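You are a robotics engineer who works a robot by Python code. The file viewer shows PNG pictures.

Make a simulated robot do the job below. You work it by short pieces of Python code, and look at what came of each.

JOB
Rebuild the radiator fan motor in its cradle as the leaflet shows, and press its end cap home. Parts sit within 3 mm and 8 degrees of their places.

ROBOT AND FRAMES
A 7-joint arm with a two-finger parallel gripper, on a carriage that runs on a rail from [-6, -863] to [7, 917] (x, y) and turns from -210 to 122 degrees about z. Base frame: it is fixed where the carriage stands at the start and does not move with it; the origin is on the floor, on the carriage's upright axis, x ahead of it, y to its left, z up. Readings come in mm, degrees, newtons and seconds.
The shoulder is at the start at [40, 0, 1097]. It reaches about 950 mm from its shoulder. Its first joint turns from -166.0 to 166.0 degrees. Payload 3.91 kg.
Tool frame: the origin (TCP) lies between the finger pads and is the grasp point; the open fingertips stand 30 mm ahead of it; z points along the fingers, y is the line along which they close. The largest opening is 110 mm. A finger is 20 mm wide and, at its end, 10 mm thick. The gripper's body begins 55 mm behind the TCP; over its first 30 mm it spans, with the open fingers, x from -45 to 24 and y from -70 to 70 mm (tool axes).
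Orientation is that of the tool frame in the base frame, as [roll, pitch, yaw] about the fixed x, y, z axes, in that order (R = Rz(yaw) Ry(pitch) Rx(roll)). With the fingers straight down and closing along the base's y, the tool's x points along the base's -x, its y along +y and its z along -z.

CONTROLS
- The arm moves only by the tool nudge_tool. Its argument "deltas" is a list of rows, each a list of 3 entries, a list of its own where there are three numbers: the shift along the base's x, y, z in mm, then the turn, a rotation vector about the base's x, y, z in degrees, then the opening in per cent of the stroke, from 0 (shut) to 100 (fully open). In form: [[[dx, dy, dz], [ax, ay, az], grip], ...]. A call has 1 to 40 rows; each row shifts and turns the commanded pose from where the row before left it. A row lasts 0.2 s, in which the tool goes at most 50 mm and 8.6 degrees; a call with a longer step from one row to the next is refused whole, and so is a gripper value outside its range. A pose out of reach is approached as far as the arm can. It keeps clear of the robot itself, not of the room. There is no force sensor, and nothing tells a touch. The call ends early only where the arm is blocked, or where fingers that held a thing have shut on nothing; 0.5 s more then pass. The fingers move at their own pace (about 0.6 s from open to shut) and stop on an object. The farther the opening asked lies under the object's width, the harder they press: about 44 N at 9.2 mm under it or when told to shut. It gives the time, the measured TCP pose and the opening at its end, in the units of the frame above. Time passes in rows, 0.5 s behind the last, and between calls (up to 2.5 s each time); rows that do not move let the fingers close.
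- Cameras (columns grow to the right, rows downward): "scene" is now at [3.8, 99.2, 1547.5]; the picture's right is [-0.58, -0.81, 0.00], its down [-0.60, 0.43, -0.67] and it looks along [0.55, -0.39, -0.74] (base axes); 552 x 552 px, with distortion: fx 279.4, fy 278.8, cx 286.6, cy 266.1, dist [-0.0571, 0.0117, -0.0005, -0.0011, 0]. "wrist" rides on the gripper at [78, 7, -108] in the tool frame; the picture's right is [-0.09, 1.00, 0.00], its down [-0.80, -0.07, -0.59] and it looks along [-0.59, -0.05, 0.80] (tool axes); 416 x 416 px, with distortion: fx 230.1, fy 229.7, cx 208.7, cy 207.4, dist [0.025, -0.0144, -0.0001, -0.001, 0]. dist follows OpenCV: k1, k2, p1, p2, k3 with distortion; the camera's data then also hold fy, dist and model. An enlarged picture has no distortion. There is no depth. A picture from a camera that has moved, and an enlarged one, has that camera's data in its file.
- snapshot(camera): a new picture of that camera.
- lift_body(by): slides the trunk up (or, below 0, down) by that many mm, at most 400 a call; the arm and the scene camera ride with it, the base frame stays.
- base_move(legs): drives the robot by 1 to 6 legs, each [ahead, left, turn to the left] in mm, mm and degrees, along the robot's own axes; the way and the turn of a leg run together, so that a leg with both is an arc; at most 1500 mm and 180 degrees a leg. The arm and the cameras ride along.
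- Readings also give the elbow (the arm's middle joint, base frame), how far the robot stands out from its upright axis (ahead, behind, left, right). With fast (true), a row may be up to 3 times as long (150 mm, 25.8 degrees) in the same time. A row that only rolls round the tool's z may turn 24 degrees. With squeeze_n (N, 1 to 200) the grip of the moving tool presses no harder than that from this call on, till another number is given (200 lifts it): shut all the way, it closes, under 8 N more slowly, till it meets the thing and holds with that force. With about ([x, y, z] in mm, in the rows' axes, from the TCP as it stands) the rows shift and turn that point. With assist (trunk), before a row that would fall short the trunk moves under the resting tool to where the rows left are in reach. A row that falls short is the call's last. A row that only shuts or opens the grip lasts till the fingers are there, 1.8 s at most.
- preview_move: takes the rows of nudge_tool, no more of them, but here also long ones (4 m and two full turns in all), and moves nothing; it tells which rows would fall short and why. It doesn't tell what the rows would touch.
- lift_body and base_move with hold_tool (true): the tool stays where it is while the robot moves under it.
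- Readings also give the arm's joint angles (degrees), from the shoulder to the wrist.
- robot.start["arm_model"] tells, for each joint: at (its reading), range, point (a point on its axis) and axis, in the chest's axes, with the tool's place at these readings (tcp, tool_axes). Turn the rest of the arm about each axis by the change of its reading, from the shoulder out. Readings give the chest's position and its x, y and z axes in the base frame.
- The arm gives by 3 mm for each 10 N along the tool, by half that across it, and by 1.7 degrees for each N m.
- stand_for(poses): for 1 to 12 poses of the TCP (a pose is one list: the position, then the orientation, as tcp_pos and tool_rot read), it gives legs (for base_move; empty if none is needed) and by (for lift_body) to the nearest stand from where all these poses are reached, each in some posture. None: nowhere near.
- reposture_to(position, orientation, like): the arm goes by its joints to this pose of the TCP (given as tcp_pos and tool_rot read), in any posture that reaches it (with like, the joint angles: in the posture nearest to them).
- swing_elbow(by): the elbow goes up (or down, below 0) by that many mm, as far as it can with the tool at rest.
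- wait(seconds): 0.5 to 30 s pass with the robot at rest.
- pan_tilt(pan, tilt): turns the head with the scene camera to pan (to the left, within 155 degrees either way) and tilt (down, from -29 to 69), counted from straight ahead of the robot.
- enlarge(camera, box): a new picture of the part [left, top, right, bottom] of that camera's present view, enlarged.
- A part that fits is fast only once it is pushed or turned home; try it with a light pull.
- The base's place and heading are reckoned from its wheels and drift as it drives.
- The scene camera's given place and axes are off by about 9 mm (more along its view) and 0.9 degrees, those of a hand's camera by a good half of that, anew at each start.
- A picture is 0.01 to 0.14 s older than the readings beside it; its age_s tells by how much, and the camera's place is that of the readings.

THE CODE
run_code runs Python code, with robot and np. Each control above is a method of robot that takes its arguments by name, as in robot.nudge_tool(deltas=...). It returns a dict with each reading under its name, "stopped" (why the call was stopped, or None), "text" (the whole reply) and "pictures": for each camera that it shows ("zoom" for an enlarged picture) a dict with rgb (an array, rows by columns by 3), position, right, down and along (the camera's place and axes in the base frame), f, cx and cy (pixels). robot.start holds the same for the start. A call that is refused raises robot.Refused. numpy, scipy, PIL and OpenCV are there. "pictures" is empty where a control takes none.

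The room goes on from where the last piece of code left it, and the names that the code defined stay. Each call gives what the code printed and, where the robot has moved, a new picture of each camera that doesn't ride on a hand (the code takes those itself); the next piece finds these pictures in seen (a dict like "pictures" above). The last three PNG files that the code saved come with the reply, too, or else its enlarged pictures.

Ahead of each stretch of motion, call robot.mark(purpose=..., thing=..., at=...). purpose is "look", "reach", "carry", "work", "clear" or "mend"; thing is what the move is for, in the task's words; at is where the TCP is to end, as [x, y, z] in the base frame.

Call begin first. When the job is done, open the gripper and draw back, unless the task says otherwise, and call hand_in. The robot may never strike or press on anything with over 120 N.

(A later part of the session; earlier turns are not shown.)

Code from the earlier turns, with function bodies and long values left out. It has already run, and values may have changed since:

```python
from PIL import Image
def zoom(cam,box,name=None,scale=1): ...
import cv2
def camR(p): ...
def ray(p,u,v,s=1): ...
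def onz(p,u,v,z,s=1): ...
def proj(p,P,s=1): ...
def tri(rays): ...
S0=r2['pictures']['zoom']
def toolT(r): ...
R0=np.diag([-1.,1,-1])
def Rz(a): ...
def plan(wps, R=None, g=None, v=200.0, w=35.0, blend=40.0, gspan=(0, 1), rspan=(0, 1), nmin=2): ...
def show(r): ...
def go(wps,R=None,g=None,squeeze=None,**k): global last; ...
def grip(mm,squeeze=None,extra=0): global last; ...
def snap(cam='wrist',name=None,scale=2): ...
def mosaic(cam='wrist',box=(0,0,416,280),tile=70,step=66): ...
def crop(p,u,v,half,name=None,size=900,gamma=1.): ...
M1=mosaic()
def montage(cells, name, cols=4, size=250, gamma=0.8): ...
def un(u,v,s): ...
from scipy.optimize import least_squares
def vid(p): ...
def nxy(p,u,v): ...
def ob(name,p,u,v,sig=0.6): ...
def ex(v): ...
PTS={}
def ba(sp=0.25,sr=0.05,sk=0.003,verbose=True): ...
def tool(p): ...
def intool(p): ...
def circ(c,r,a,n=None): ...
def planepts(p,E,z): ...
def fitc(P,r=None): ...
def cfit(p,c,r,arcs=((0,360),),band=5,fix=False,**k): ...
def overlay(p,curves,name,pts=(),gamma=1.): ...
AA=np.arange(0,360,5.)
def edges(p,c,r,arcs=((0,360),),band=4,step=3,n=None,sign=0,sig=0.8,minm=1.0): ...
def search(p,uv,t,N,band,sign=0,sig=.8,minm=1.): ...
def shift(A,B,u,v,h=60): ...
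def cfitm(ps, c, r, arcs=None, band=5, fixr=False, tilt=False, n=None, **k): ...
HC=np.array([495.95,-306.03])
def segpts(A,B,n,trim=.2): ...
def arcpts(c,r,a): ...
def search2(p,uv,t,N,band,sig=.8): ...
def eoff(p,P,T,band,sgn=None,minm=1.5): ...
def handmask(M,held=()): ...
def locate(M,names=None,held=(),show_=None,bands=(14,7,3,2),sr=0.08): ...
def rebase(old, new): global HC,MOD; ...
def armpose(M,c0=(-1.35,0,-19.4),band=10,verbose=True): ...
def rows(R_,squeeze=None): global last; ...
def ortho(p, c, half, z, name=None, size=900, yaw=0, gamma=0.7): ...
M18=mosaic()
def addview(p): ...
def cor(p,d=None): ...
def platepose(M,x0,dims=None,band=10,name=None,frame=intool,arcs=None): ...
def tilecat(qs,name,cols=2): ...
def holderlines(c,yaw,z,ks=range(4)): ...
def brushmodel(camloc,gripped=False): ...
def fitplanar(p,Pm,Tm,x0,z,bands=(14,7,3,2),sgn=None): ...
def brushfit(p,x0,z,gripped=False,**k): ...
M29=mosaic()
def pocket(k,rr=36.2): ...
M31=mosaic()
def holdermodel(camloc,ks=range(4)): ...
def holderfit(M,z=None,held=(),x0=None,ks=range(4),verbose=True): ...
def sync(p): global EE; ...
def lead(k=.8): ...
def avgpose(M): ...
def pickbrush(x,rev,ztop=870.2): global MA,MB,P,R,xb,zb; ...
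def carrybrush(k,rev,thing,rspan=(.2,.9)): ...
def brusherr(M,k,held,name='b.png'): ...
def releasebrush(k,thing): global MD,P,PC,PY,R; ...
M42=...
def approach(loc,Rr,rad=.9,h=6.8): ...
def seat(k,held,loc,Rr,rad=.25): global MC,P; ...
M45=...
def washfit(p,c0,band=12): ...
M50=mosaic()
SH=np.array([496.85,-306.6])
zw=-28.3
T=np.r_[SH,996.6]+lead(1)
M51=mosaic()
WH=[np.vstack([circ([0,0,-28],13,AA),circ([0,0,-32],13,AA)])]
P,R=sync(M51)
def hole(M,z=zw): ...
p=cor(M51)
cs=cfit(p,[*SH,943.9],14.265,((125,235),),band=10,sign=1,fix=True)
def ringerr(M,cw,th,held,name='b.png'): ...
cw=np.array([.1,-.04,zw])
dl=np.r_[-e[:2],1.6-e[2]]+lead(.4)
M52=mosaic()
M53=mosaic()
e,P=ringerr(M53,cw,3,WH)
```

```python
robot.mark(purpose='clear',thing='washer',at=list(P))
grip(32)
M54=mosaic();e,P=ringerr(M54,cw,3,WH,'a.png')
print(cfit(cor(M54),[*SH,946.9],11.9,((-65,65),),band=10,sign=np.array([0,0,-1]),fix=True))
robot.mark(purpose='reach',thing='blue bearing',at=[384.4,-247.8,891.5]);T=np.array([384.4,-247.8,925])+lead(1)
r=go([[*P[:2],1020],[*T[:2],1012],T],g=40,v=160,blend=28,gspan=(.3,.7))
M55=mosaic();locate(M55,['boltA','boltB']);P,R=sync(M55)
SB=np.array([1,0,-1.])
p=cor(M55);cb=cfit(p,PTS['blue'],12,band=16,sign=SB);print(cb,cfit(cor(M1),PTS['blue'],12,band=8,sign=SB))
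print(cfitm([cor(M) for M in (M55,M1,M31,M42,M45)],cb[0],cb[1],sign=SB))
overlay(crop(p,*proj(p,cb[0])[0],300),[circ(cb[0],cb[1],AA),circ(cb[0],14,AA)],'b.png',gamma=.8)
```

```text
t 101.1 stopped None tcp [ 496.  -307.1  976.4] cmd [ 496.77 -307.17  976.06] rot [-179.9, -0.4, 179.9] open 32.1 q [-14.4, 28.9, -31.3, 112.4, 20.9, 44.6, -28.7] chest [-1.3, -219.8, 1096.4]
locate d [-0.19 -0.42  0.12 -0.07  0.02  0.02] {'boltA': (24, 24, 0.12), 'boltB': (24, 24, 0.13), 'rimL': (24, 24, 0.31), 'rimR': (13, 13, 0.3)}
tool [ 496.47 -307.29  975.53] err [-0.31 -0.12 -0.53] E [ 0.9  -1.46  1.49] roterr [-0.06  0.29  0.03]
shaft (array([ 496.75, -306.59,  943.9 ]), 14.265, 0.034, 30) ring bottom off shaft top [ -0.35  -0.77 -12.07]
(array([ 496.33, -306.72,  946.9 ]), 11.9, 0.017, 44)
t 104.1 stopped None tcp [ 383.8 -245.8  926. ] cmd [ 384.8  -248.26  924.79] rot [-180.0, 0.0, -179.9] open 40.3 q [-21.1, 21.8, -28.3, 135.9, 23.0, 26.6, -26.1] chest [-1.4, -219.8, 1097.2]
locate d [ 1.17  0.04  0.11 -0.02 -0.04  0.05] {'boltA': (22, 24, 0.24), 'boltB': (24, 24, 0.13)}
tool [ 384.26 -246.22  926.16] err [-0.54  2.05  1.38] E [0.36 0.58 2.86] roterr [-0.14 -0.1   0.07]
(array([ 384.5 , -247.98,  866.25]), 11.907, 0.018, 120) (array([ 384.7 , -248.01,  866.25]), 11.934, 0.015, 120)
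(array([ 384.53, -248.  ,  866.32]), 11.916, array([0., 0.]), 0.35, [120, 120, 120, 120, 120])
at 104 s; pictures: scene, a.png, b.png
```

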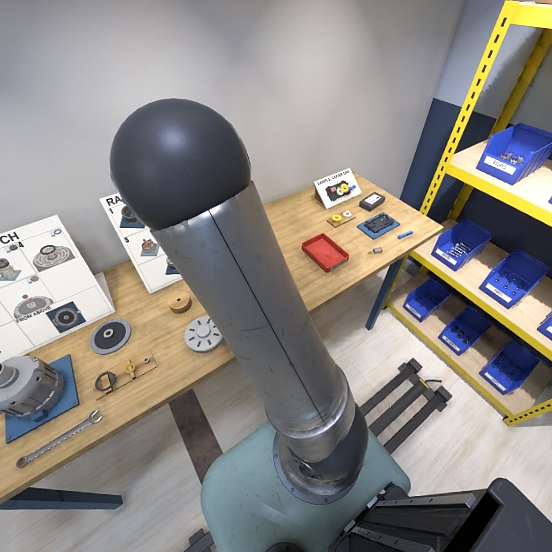

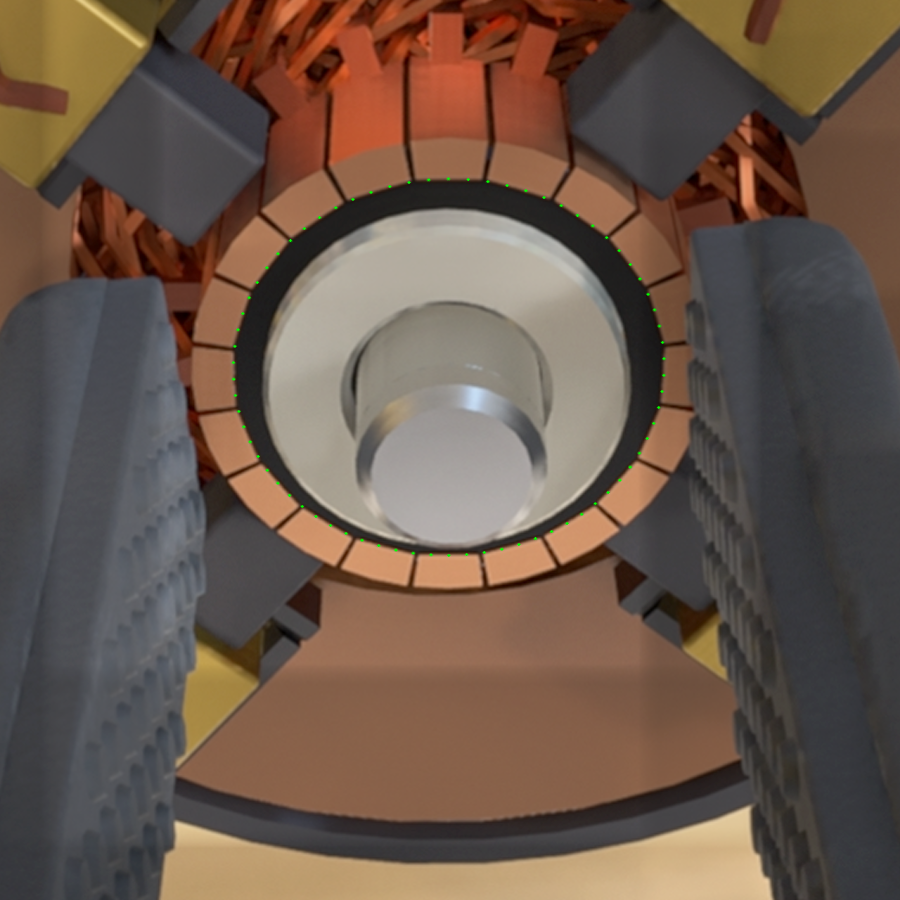

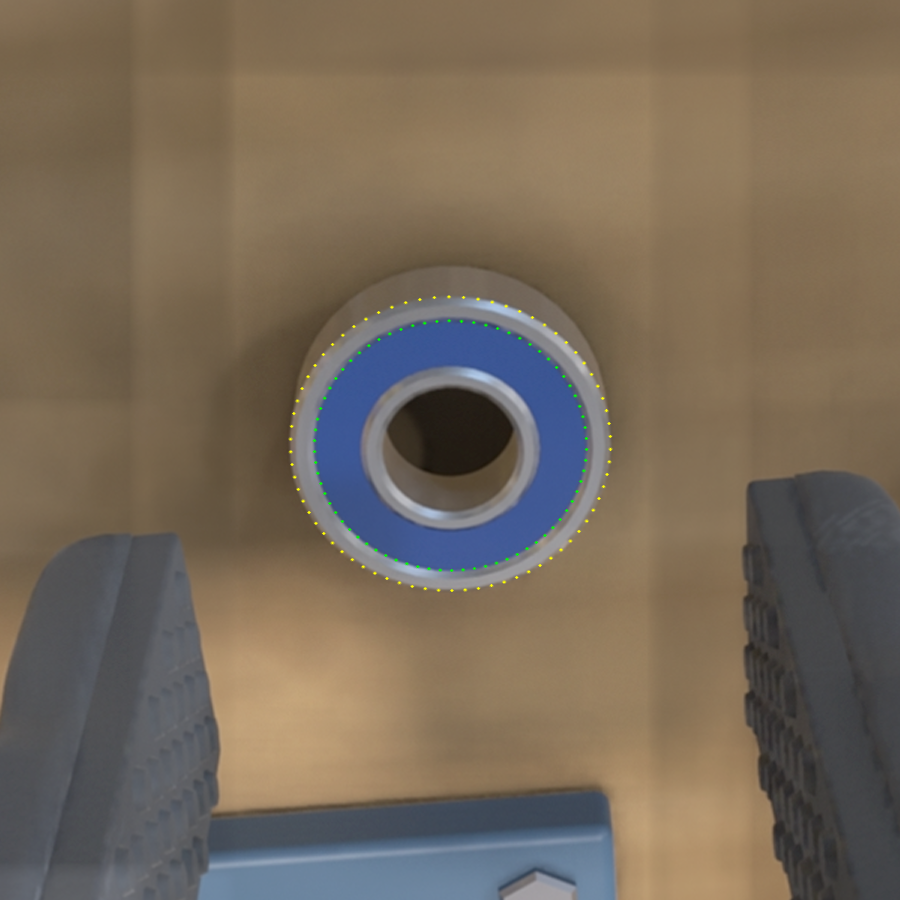

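```python
T=np.array([384.5,-248,891.8])+lead()
r=go([T+[0,0,17],T],v=55,nmin=3)
def blue(M,c0,band=14):
    p=intool(M);c,rr,e,n=cfit(p,c0,11.916,band=band,sign=SB);o=p['position'];c=o+(c-o)*11.916/rr
    t=cfitm([p],c,11.916,fixr=True,tilt=True,sign=SB,band=3)
    print('blue in hand',c,e,n,'tilt',t[2]);return c,e
M56=mosaic();locate(M56,['boltA','boltB']);P,R=sync(M56);cb,e=blue(M56,R0@R.T@(np.array([384.5,-248,866.3])-P))
if e<.06 and np.abs(cb[:2]).max()<3 and -27.3<cb[2]:
    grip(0,squeeze=20);M57=mosaic();locate(M57,['boltA','boltB']);P,R=sync(M57);cb,e=blue(M57,cb*[1,0,1])
    robot.mark(purpose='carry',thing='blue bearing',at=[*SH,954.6-cb[2]]);T=np.r_[SH-cb[:2],956.3+7.6-cb[2]+7]+lead(1)
    r=go([[*P[:2],1022],[*T[:2],1025],T],v=140,blend=40)
    BH=[np.vstack([circ(cb,15,AA),circ(cb-[0,0,8],15,AA)])]
    M58=mosaic();cb,_=blue(M58,cb);e,P=ringerr(M58,cb,7.6,BH)
```

```text
t 105.4 stopped None tcp [ 384.5 -245.5  893. ] cmd [ 384.38 -246.73  892.73] rot [-180.0, -0.1, -179.9] open 40.3 q [-15.8, 26.9, -22.4, 136.1, 28.3, 21.2, -30.9] chest [-1.4, -219.8, 1097.2]
locate d [ 2.09 -0.54  0.67 -0.1  -0.06  0.11] {'boltA': (24, 24, 0.4), 'boltB': (20, 24, 0.19)}
tool [ 385.13 -246.45  891.89] err [ 0.74  0.29 -0.84] E [1.1  0.87 2.02] roterr [-0.16 -0.07  0.07]
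blue in hand [ -0.76  -1.46 -25.55] 0.026 120 tilt [-0.06 -0.46]
t 106.6 stopped None tcp [ 384.5 -245.5  893. ] cmd [ 385.13 -246.45  891.89] rot [-180.0, -0.1, -179.9] open 26.5 q [-15.8, 26.9, -22.4, 136.1, 28.3, 21.2, -31.0] chest [-1.3, -219.8, 1097.2]
locate d [ 1.7  -0.37  0.22 -0.1  -0.04  0.12] {'boltA': (23, 24, 0.35), 'boltB': (20, 24, 0.24)}
tool [ 384.64 -246.26  891.43] err [-0.49  0.18 -0.46] E [0.61 1.05 1.56] roterr [-0.16 -0.07  0.08]
blue in hand [ -0.18  -0.02 -25.05] 0.027 118 tilt [ 0.02 -0.43]
t 109.5 stopped None tcp [ 498.  -304.4  996.2] cmd [ 497.14 -304.52  995.81] rot [-180.0, -0.1, -179.9] open 26.5 q [-16.3, 27.1, -33.2, 111.5, 19.8, 47.0, -27.6] chest [-1.3, -219.8, 1096.7]
blue in hand [ -0.09  -0.03 -25.16] 0.023 120 tilt [ 0.02 -0.43]
locate d [ 0.64 -0.31  1.   -0.04 -0.03  0.03] {'boltA': (24, 24, 0.11), 'boltB': (24, 24, 0.11), 'rimL': (26, 26, 0.26), 'rimR': (16, 17, 0.19)}
tool [ 498.35 -304.93  996.37] err [ 1.21 -0.4   0.56] E [1.82 0.65 2.12] roterr [-0.14  0.11  0.1 ]
shaft (array([ 496.79, -306.59,  943.9 ]), 14.265, 0.029, 30) ring bottom off shaft top [1.4  1.55 7.31]
at 110 s; pictures: scene, b.png
```

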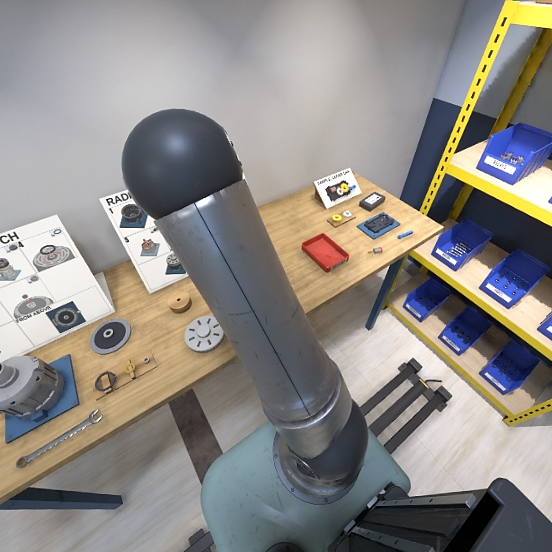

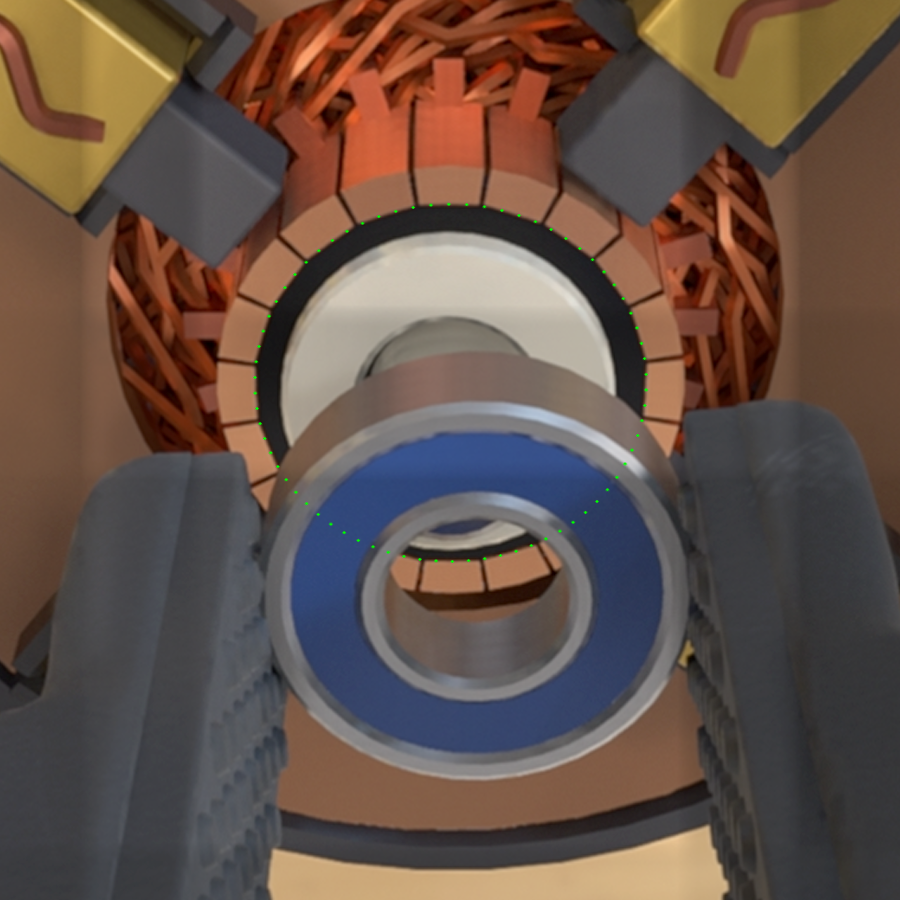

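```python
EM=np.array([.7,-.5,1.8])
dl=np.r_[-e[:2],1.3-e[2]]+lead(.35)
rows([(dl*[.8,.8,.5],0),(dl*[.2,.2,.5],0)])
M59=mosaic();cb,_=blue(M59,cb);e,P=ringerr(M59,cb,7.6,BH,'a.png')
if np.linalg.norm(e[:2])<.9:
    dz=947.0-956.3-e[2]
    rows([([*(-.7*e[:2]),-3],0),([0,0,(dz+3)*.55],0),([0,0,(dz+3)*.45],0)])
    M60=mosaic();cb,_=blue(M60,cb);e,P=ringerr(M60,cb,7.6,BH,'b.png')
```

```text
t 110.2 stopped None tcp [ 497.  -305.5  989.5] cmd [ 497.33 -306.08  990.47] rot [179.9, 0.0, -180.0] open 26.5 q [-15.9, 27.5, -32.8, 112.1, 20.2, 46.1, -28.1] chest [-1.2, -219.8, 1096.7]
blue in hand [ -0.08  -0.03 -25.17] 0.023 120 tilt [ 0.04 -0.42]
locate d [ 1.57 -0.53  1.27 -0.02 -0.06 -0.02] {'boltA': (24, 24, 0.13), 'boltB': (24, 24, 0.09), 'rimL': (25, 25, 0.27), 'rimR': (16, 16, 0.3)}
tool [ 496.44 -305.81  990.56] err [-0.9   0.26  0.09] E [0.92 0.92 2.21] roterr [-0.13  0.02  0.05]
shaft (array([ 496.77, -306.58,  943.9 ]), 14.265, 0.032, 30) ring bottom off shaft top [-0.43  0.66  1.49]
t 111.1 stopped None tcp [ 496.2 -307.1  979.8] cmd [ 496.74 -306.27  979.77] rot [-180.0, -0.1, -179.9] open 26.5 q [-15.3, 28.6, -32.1, 112.5, 21.0, 44.8, -28.7] chest [-1.2, -219.8, 1096.7]
blue in hand [ -0.1   -0.03 -25.15] 0.025 120 tilt [ 0.04 -0.44]
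locate d [-0.68  0.46  0.5  -0.02  0.03  0.06] {'boltA': (24, 24, 0.09), 'boltB': (24, 24, 0.13), 'rimL': (26, 26, 0.28), 'rimR': (15, 15, 0.28)}
tool [ 496.63 -306.04  979.84] err [-0.11  0.23  0.07] E [0.81 1.15 2.28] roterr [-0.15  0.05  0.06]
shaft (array([ 496.56, -306.34,  943.9 ]), 14.265, 0.031, 30) ring bottom off shaft top [-0.07  0.18 -9.21]
at 111 s; pictures: scene, a.png, b.png
```

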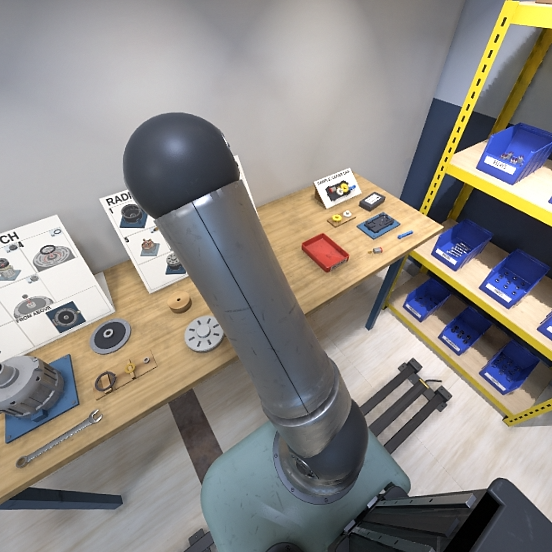

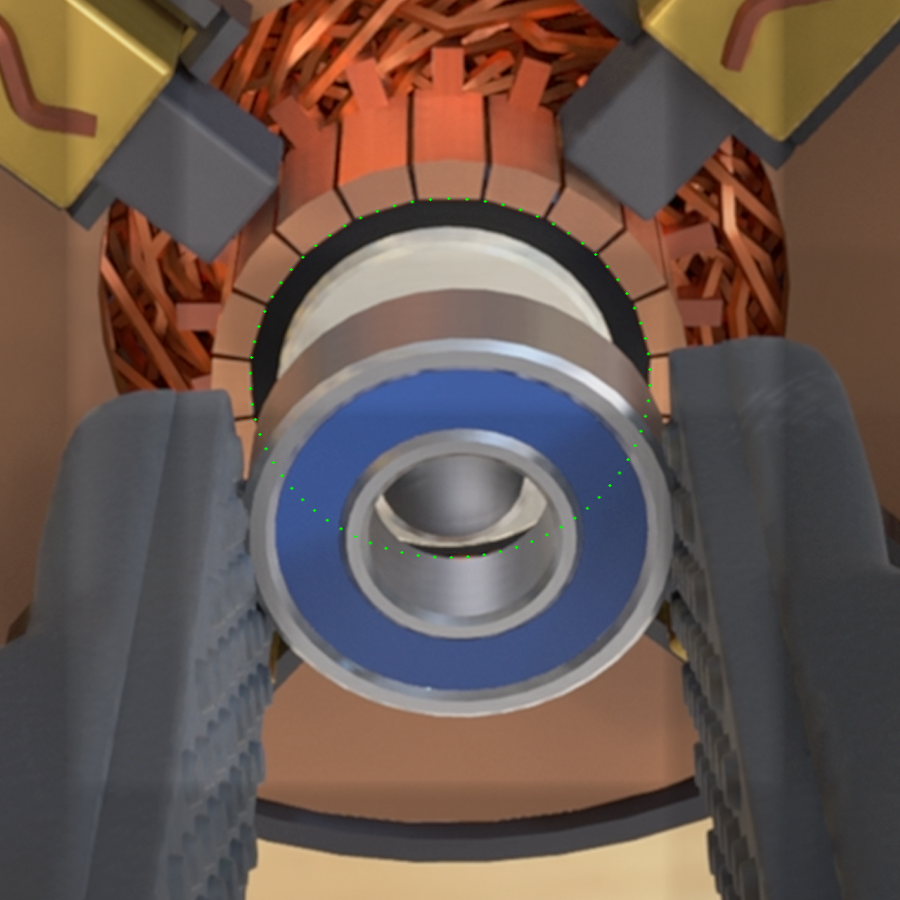

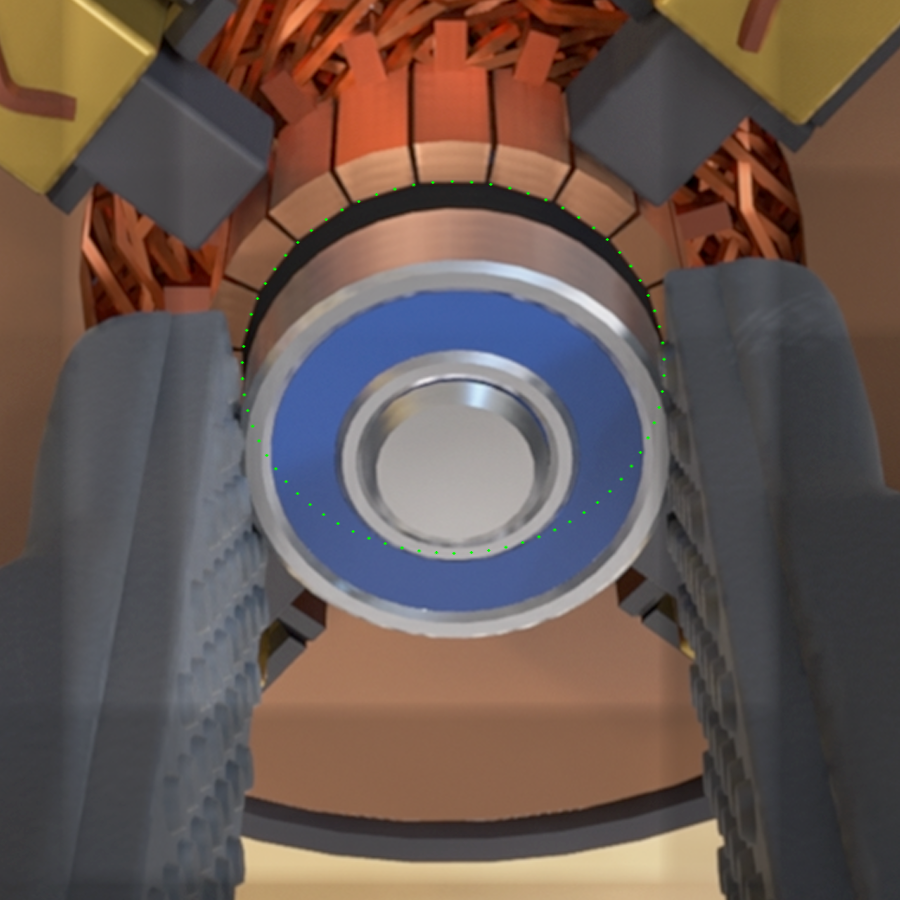

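```python
robot.mark(purpose='clear',thing='blue bearing',at=list(P))
grip(40)
M61=mosaic();e,P=ringerr(M61,cb,7.6,BH,'d.png');cb2,_=blue(M61,cb);P,R=tool(M61);print('blue at',P+R@R0@cb2)
c0,_=tri([ray(cor(M42),2253,930),ray(cor(M45),2146,1274),ray(cor(M18),2316,186),ray(cor(S0),248,357)]);print(c0,_)
K1=crop(cor(M45),2110,1190,340,'a.png',gamma=.7);K2=crop(cor(M29),2000,600,520,'b.png',gamma=.7)
K3=crop(M42,240,1230,300,'c.png',gamma=.7)
```

```text
t 111.7 stopped None tcp [ 496.  -307.1  979.8] cmd [ 496.63 -306.04  979.84] rot [-180.0, -0.1, -179.9] open 40.7 q [-15.3, 28.6, -32.1, 112.5, 21.0, 44.8, -28.7] chest [-1.3, -219.8, 1096.7]
locate d [-0.56  0.38  0.02 -0.02  0.04  0.06] {'boltA': (24, 24, 0.09), 'boltB': (24, 24, 0.12), 'rimL': (21, 21, 0.31), 'rimR': (10, 10, 0.33)}
tool [ 496.56 -306.04  979.38] err [-0.07  0.01 -0.46] E [0.74 1.15 1.81] roterr [-0.16  0.05  0.06]
shaft (array([ 496.74, -306.58,  943.9 ]), 14.265, 0.033, 30) ring bottom off shaft top [-0.31  0.41 -9.67]
blue in hand [  0.13  -0.3  -25.4 ] 0.027 120 tilt [ 0.16 -0.53]
blue at [ 496.67 -306.41  953.97]
[ 427.82 -153.9   885.41] [0.4, 0.18, 0.6, 0.13]
at 112 s; pictures: scene, a.png, b.png, c.png
```

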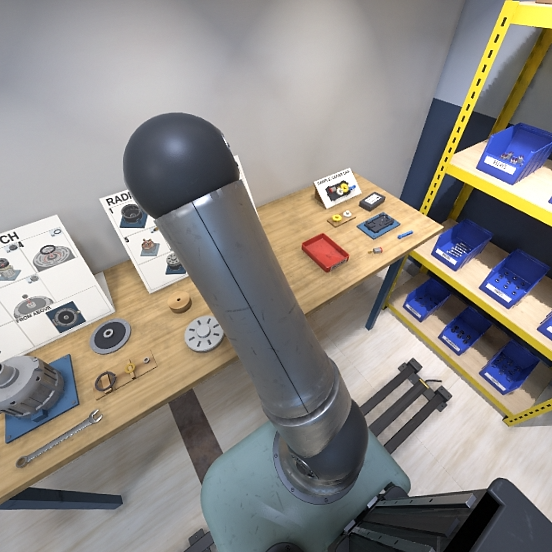

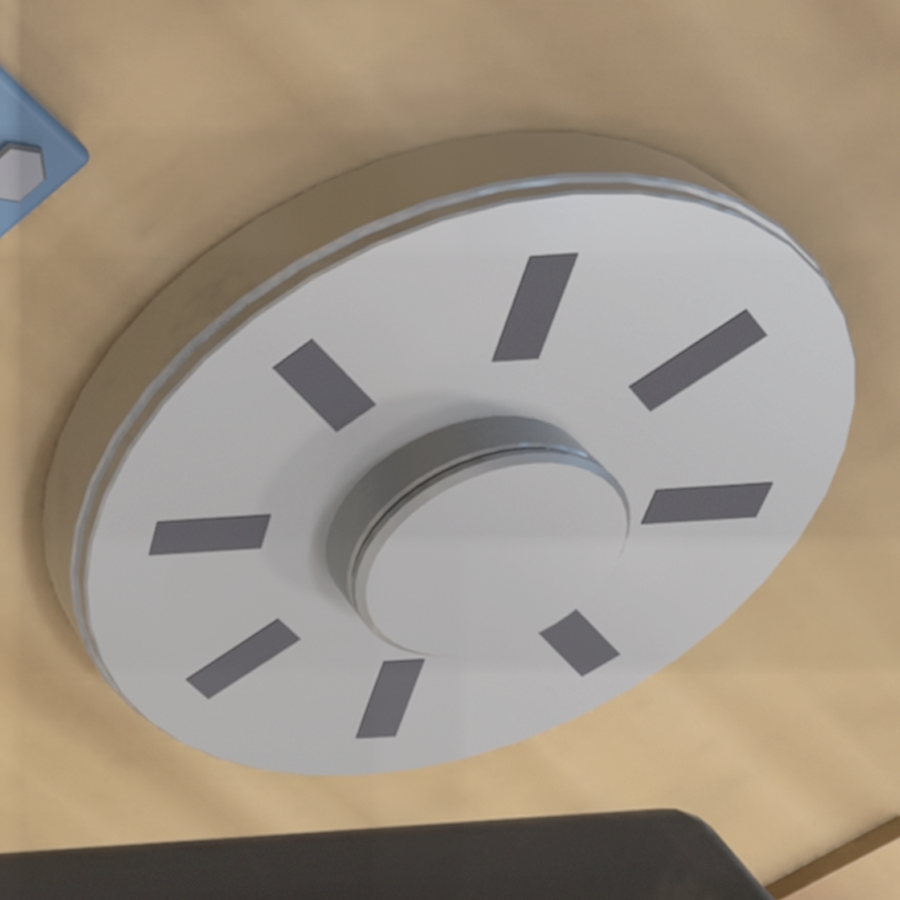

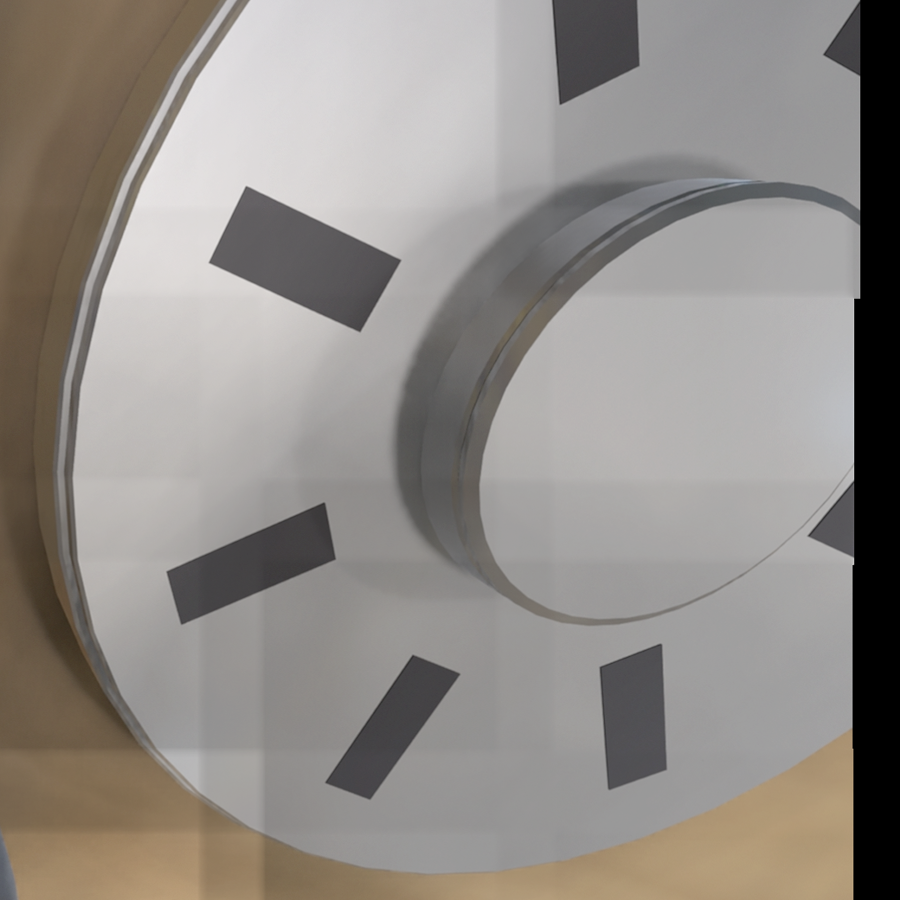

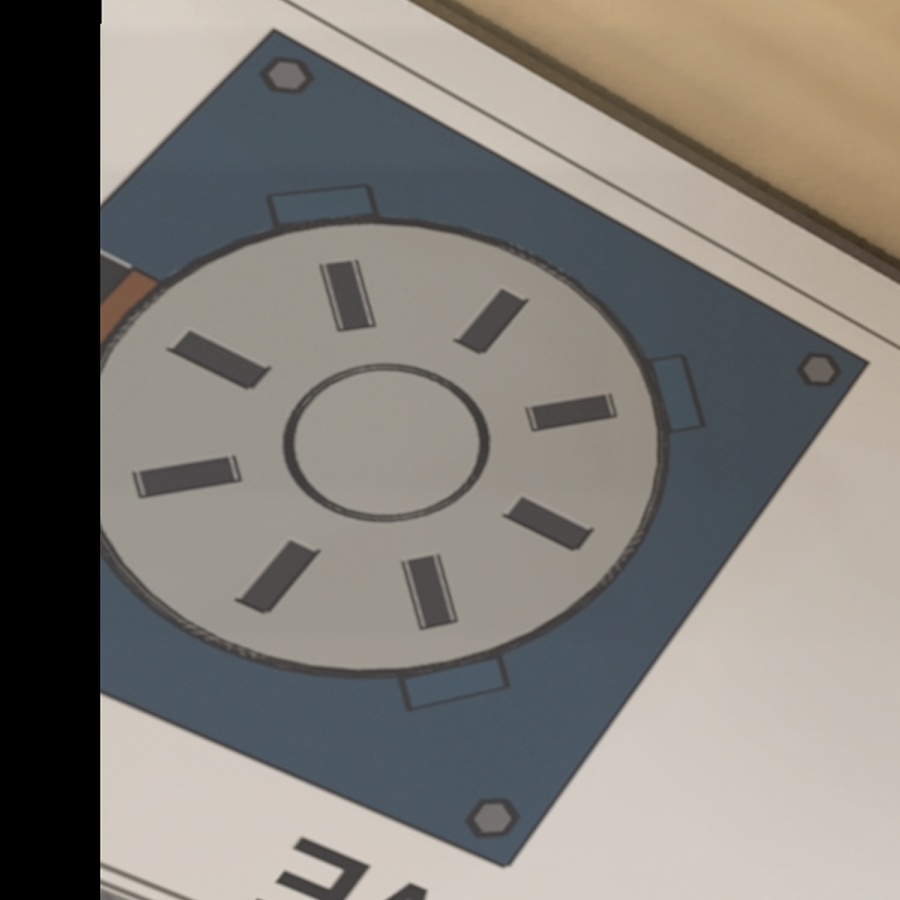

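```python
print(tri([ray(K1,149,555),ray(K2,210,263)]),tri([ray(K1,149,555),ray(K2,182,624)]))
print(tri([ray(K1,270,514),ray(K2,325,503)]))
zc=tri([ray(K1,149,555),ray(K2,182,624)])[0][2]
O1=ortho(cor(M45),c0,56.25,zc,'a.png')
print('boss top',cfitm([cor(M45),cor(M29),cor(M18),cor(M42)],c0,17,[((170,300),),((230,350),),((200,330),),((200,300),)],band=8,sign=-1))
print('outer top',cfitm([cor(M45),cor(M29),cor(M18),cor(M42)],[*c0[:2],zc],51.5,[((0,120),),((0,40),),((0,40),),((0,60),)],band=8,sign=np.array([.6,0,-1])))
cur=[circ([*c0[:2],zc],18,AA),circ(c0,17,AA),circ([*c0[:2],zc-2],53,AA),circ([*c0[:2],859],53,AA)]
overlay(K1,cur,'b.png');overlay(K2,cur,'c.png')
```

```text
(array([ 441.4, -212.9,  912.1]), [11.4, 11.4]) (array([ 460.06, -183.16,  874.85]), [0.04, 0.04])
(array([ 444.71, -175.38,  874.4 ]), [0.06, 0.06])
boss top (array([ 428.3 , -153.96,  885.14]), 17.042, array([0., 0.]), 0.21, [44, 40, 44, 34])
outer top (array([ 428.13, -154.2 ,  874.29]), 52.024, array([0., 0.]), 0.32, [40, 14, 14, 18])
at 112 s; pictures: a.png, b.png, c.png
```

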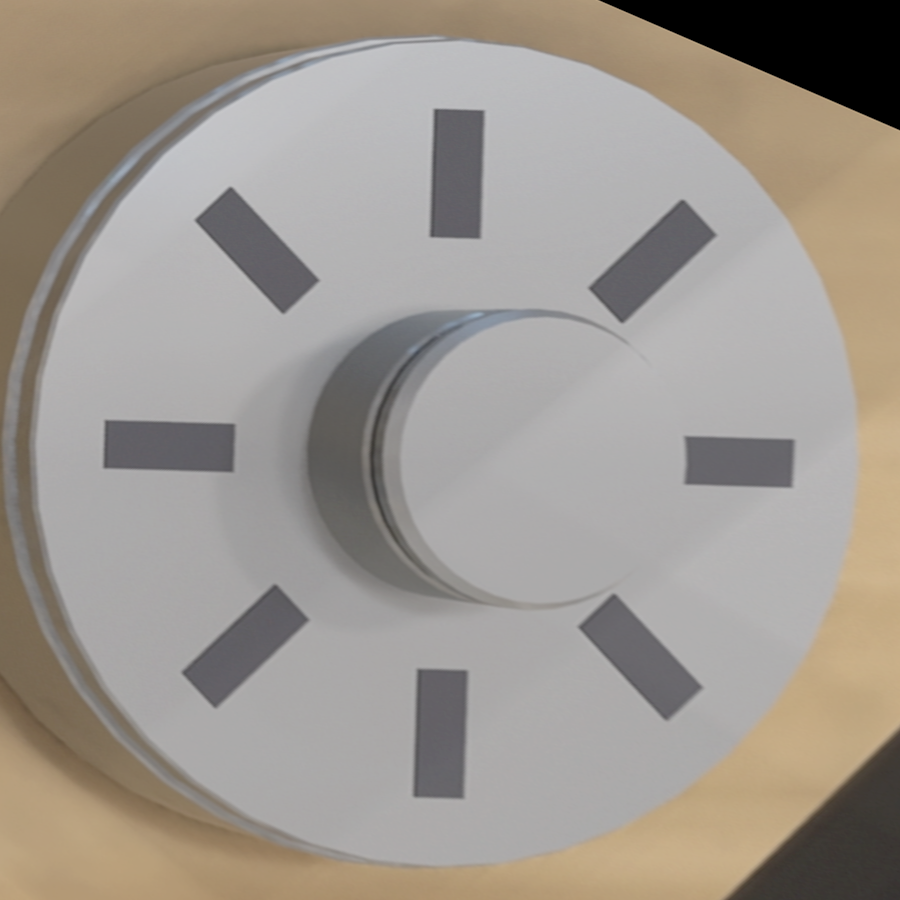

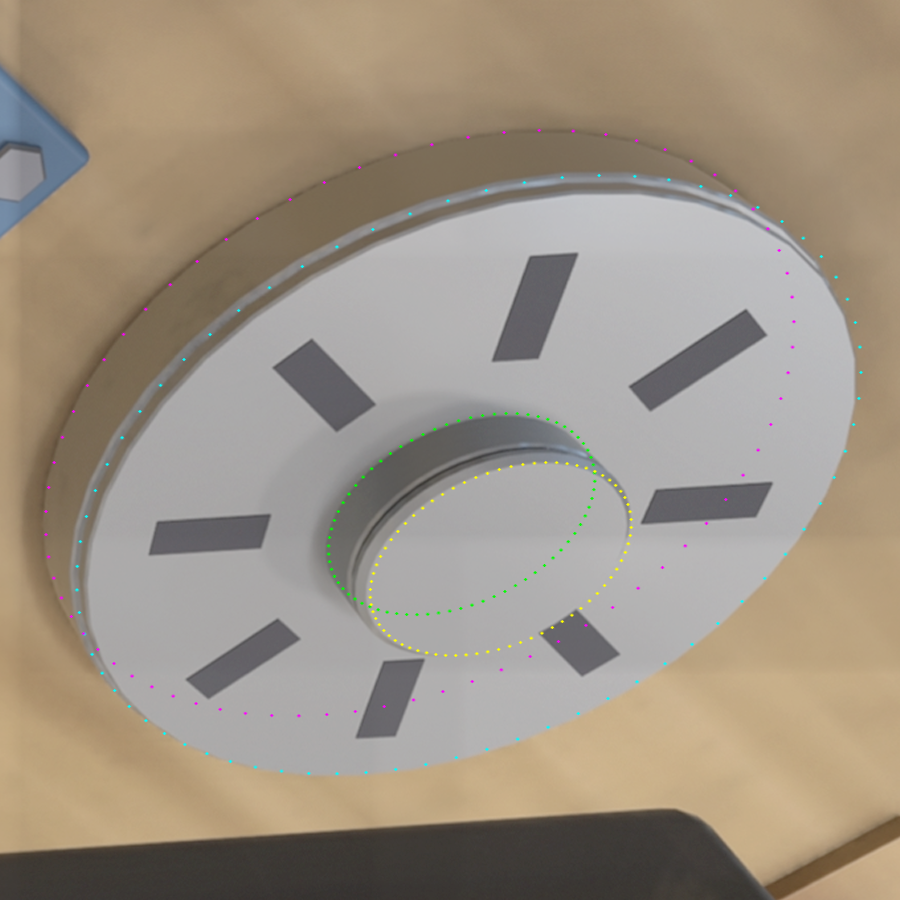

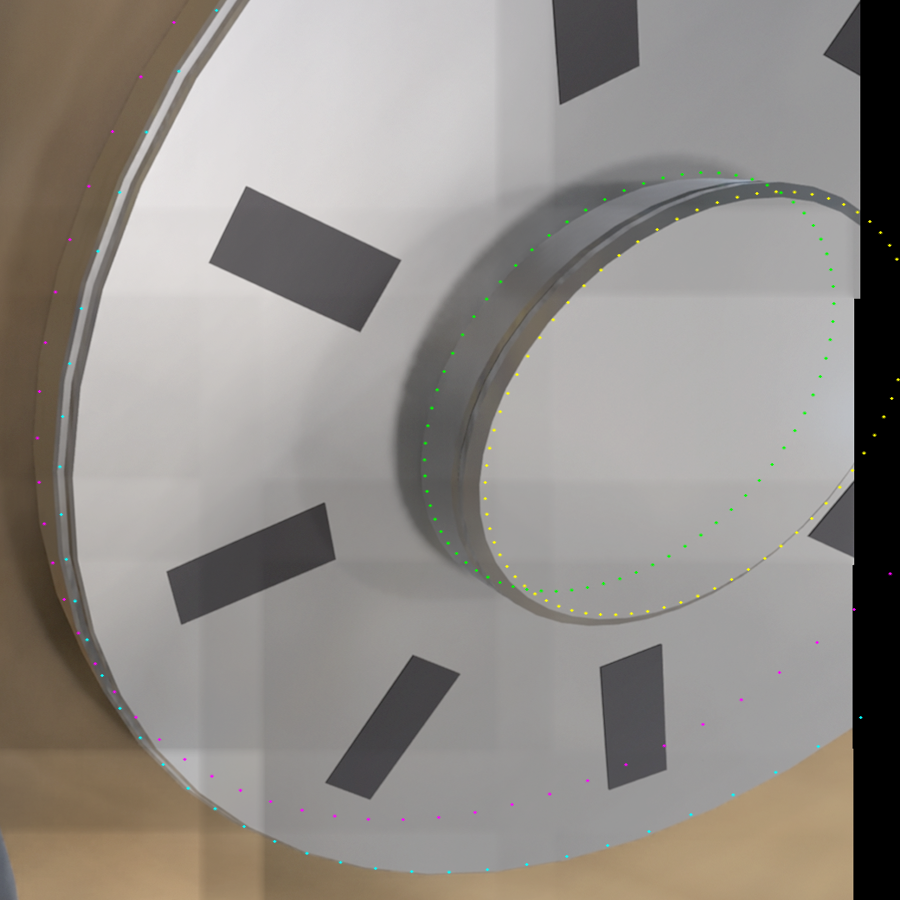

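```python
EM=np.array([.7,.2,1.9])
robot.mark(purpose='reach',thing='end cap',at=[428.2,-154,906.5]);T=np.array([428.2,-154,940])+lead(1)
r=go([[*P[:2],1018],[*T[:2],1012],T],R=Rz(-1.2)@R0,g=50,v=160,blend=25,gspan=(.3,.7))
M62=mosaic();locate(M62,['boltA','boltB','boltD']);P,R=sync(M62)
def slotmodel(ks=range(8),r0=27.05,r1=43.05,w=3.1):
    Ps,Ts=[],[]
    for k in ks:
        C=[(r0,-w,0),(r1,-w,0),(r1,w,0),(r0,w,0)]
        for j in range(4):
            a,b=segpts(C[j],C[(j+1)%4],8 if j%2==0 else 4,.15);Ps.append(a@Rz(45*k).T);Ts.append(b@Rz(45*k).T)
    return np.vstack(Ps),np.vstack(Ts)
def capfit(M,x0,frame=cor,bands=(14,7,3,2),name=None,scale=None,fixz=False):
    p=frame(M);Pm,Tm=slotmodel();sg=np.ones(len(Pm))
    a,b=arcpts([0,0,CAPH],CAPR,np.arange(120,241,4));Pm=np.vstack([Pm,a]);Tm=np.vstack([Tm,b]);sg=np.r_[sg,np.zeros(len(a))];sc=CAPS if scale is None else scale
    Wd=lambda x,Q:sc*Q@(ex([x[3],x[4],0])@Rz(x[5])).T+x[:3];x=np.array(x0,float)
    uv=np.round(proj(p,Wd(x,Pm))).astype(int);m=handmask(M) if 'read' in M else np.zeros(M['rgb'].shape[:2],np.uint8);m2=m.copy()
    cv2.fillConvexPoly(m2,cv2.convexHull(proj(p,Wd(x,np.vstack([circ([0,0,0],19,AA),circ([0,0,11],19,AA)]))).astype(np.int32)),1)
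    vis=(uv[:,0]>=0)&(uv[:,0]<m.shape[1])&(uv[:,1]>=0)&(uv[:,1]<m.shape[0]);vis[vis]=np.where(sg[vis]==0,m[uv[vis,1],uv[vis,0]],m2[uv[vis,1],uv[vis,0]])==0
    if not USEBOSS: vis&=sg!=0
    Pm,Tm,sg=Pm[vis],Tm[vis],sg[vis]
    for b in bands:
        E,N,ok=eoff(p,Wd(x,Pm),Tm@Rz(x[5]).T,b,sg)
        def f(y):
            e=np.sum((proj(p,Wd(y,Pm[ok]))-E[ok])*N[ok],1);c=max(.8,b/4);return np.r_[np.sign(e)*c*np.sqrt(np.log1p((e/c)**2)),(y-x0)*(.05 if b<5 else 1)]
        S=least_squares(f,x);x=S.x
    print('cap',x,round(float(np.median(np.abs(S.fun))),2),ok.sum(),len(ok))
    if name: overlay(crop(p,*proj(p,x[:3])[0],62*p['f']/np.linalg.norm(x[:3]-p['position'])),[Wd(x,Pm)],name,gamma=.8)
    return x
CAPH,CAPR,CAPS,USEBOSS=10.5,17.04,1.,False
x0=np.array([428.2,-154,874.7,0,0,-1.65])
for M in (M45,M42,M18,M51): capfit(M,x0)
xc=capfit(M62,x0,name='a.png')
Image.fromarray(M62['rgb']).resize((1238,836),Image.LANCZOS).save('b.png')
```

```text
t 114.3 stopped None tcp [ 428.3 -155.4  940.7] cmd [ 428.24 -153.05  939.91] rot [-180.0, -0.2, 178.6] open 50.6 q [-34.0, 24.7, -28.3, 126.8, 21.2, 33.2, -8.6] chest [-1.3, -219.7, 1097.2]
locate d [-0.2  -1.07  0.67 -0.05 -0.   -0.02] {'boltB': (20, 24, 0.4)}
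tool [ 427.93 -154.66  941.05] err [-0.31 -1.62  1.14] E [ 0.43 -0.46  2.95] roterr [-0.19  0.25 -0.16]
cap [ 428.25 -154.14  874.88   -0.02    0.1    -1.61] 0.3 181 181
cap [ 428.27 -153.92  874.6    -0.      0.     -1.63] 0.29 164 164
cap [ 428.41 -153.94  874.66    0.02    0.04   -1.66] 0.15 101 101
cap [ 428.27 -154.19  875.1    -0.27    0.17   -1.57] 0.31 85 85
cap [ 427.97 -153.67  875.56   -0.2     0.     -1.62] 0.24 185 185
at 114 s; pictures: scene, a.png, b.png
```

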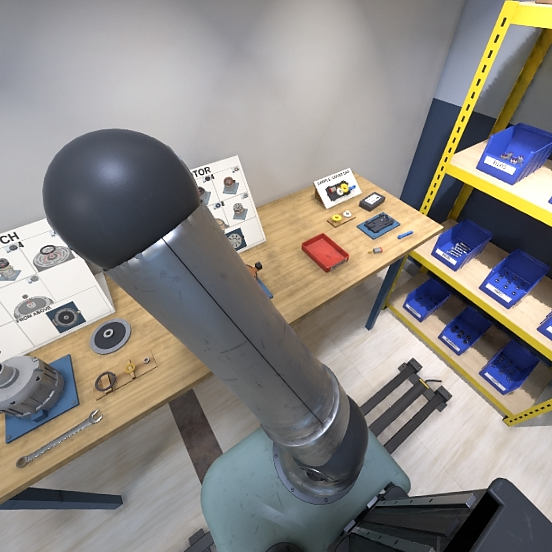

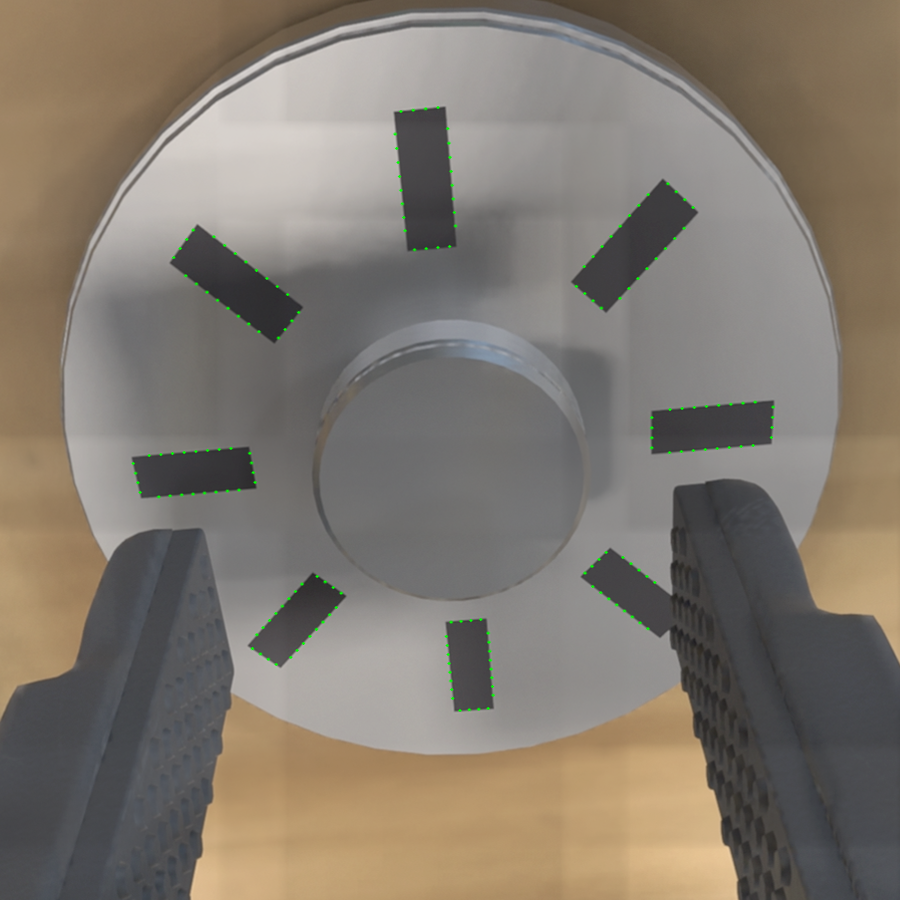

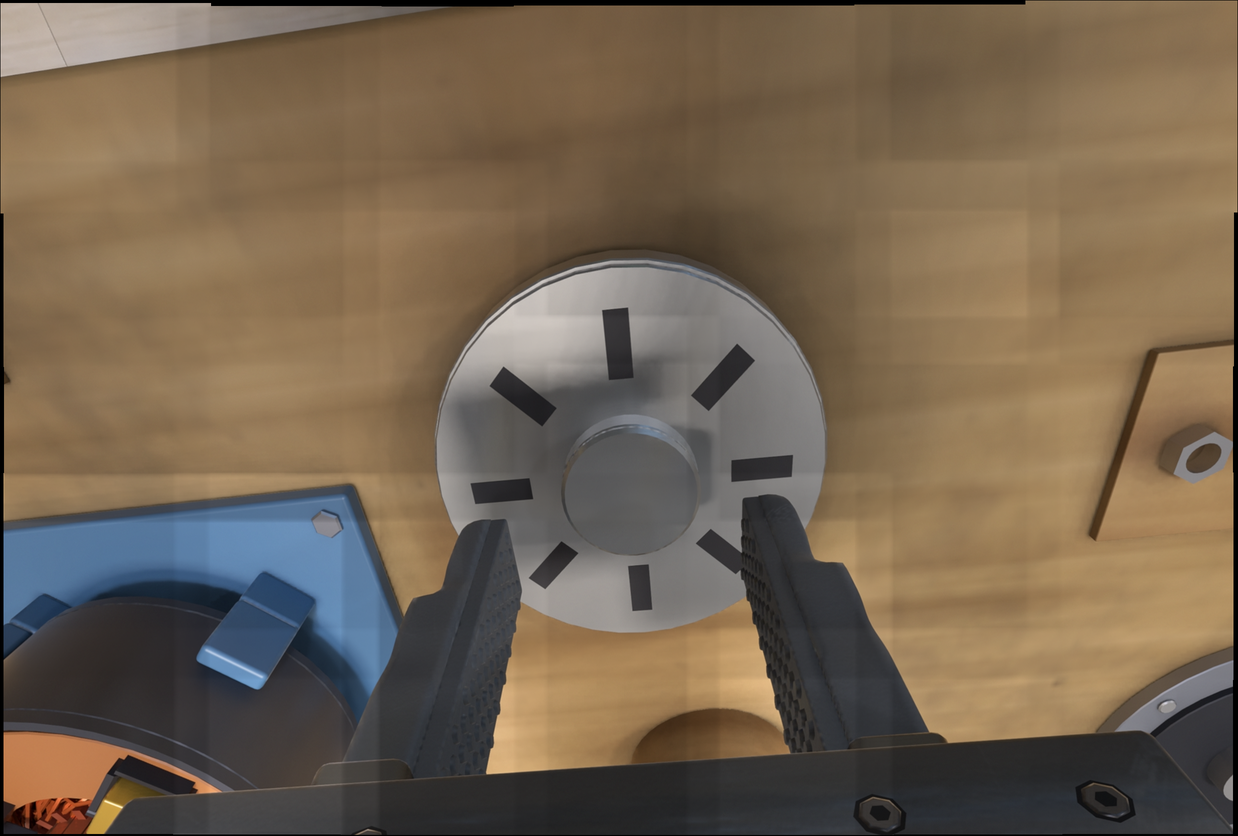

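```python
T=xc[:3]+[0,0,31.7]+lead()
r=go([T+[0,0,17],T],v=55,nmin=3)
M63=mosaic();avgpose(M63);P,R=sync(M63)
xh=capfit(M63,np.r_[R0@R.T@(np.array([428.3,-154,874.7])-P),0,0,-.3],intool,bands=(22,12,6,3,2),name='a.png')
if np.abs(xh[:2]).max()<2.5 and xh[2]>-34:
    grip(0,squeeze=45);M64=mosaic();avgpose(M64);P,R=sync(M64);xh=capfit(M64,xh*[1,0,1,1,1,1],intool,name='a.png')
    robot.mark(purpose='carry',thing='end cap',at=[*HC,949.4-xh[2]]);T=np.r_[HC+[.3,0]-xh[:2],949.4-xh[2]+13]+lead(1)
    r=go([[*P[:2],1035],[*T[:2],1035],T],R=R0,v=140,blend=40)
    CH=[np.vstack([circ(xh[:3],54,AA),circ(xh[:3]-[0,0,16],54,AA)])]
    def caperr(M,name='b.png'):
        global xh
        locate(M,['boltA','boltB','rimL','rimR'],held=CH);P,R=sync(M);xh=capfit(M,xh,intool)
        Rc=R@R0@ex([xh[3],xh[4],0])@Rz(xh[5]);C=P+R@R0@xh[:3];print('cap top',C,'off',C[:2]-HC,'tilt',np.degrees(Rc[:2,2]),'yaw',round(np.degrees(np.arctan2(Rc[1,0],Rc[0,0])),2))
        p=cor(M);overlay(crop(p,*proj(p,[*HC,930])[0],600),[circ([*HC,933.65],52.87,np.arange(120,241,10))],name,gamma=.7);return C,P
    M65=mosaic();C,P=caperr(M65)
```

```text
t 115.6 stopped None tcp [ 426.8 -152.4  908.2] cmd [ 427.75 -154.2   908.1 ] rot [-180.0, -0.1, 178.7] open 50.6 q [-31.0, 28.8, -24.6, 127.5, 24.8, 28.4, -11.6] chest [-1.3, -219.7, 1097.2]
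tool [ 426.64 -152.83  907.39] err [-1.11  1.37 -0.71] E [-0.68  0.91  2.24] roterr [-0.17  0.18 -0.16]
cap [  0.7   -0.47 -32.89   0.01  -0.22  -0.34] 0.25 133 133
t 116.6 stopped None tcp [ 426.8 -152.4  908.2] cmd [ 426.64 -152.83  907.39] rot [-180.0, -0.1, 178.7] open 34.8 q [-30.9, 28.8, -24.6, 127.5, 24.8, 28.4, -11.6] chest [-1.3, -219.8, 1097.2]
tool [ 426.6  -152.87  907.4 ] err [-0.04 -0.04  0.01] E [-0.72  0.87  2.25] roterr [-0.15  0.16 -0.17]
cap [  1.01  -0.02 -32.31   0.04  -0.26  -0.32] 0.23 114 114
t 119.9 stopped None tcp [ 495.5 -306.5  995.9] cmd [ 493.82 -305.65  995.06] rot [-180.0, -0.2, 179.7] open 34.8 q [-16.3, 27.2, -33.5, 111.8, 20.1, 47.0, -27.8] chest [-1.3, -219.8, 1096.7]
locate d [-1.18 -0.29  1.09 -0.01  0.05 -0.01] {'boltA': (24, 24, 0.13), 'boltB': (24, 24, 0.11), 'rimL': (1, 1, 0.16)}
tool [ 495.87 -306.89  995.31] err [ 2.05 -1.24  0.25] E [ 1.33 -0.37  2.5 ] roterr [ 0.    0.06 -0.3 ]
cap [  1.02  -0.02 -32.31   0.05  -0.26  -0.32] 0.25 115 115
cap top [ 496.86 -306.92  963.  ] off [ 0.9  -0.58] tilt [-0.2  -0.05] yaw -0.62
at 120 s; pictures: scene, a.png, b.png
```

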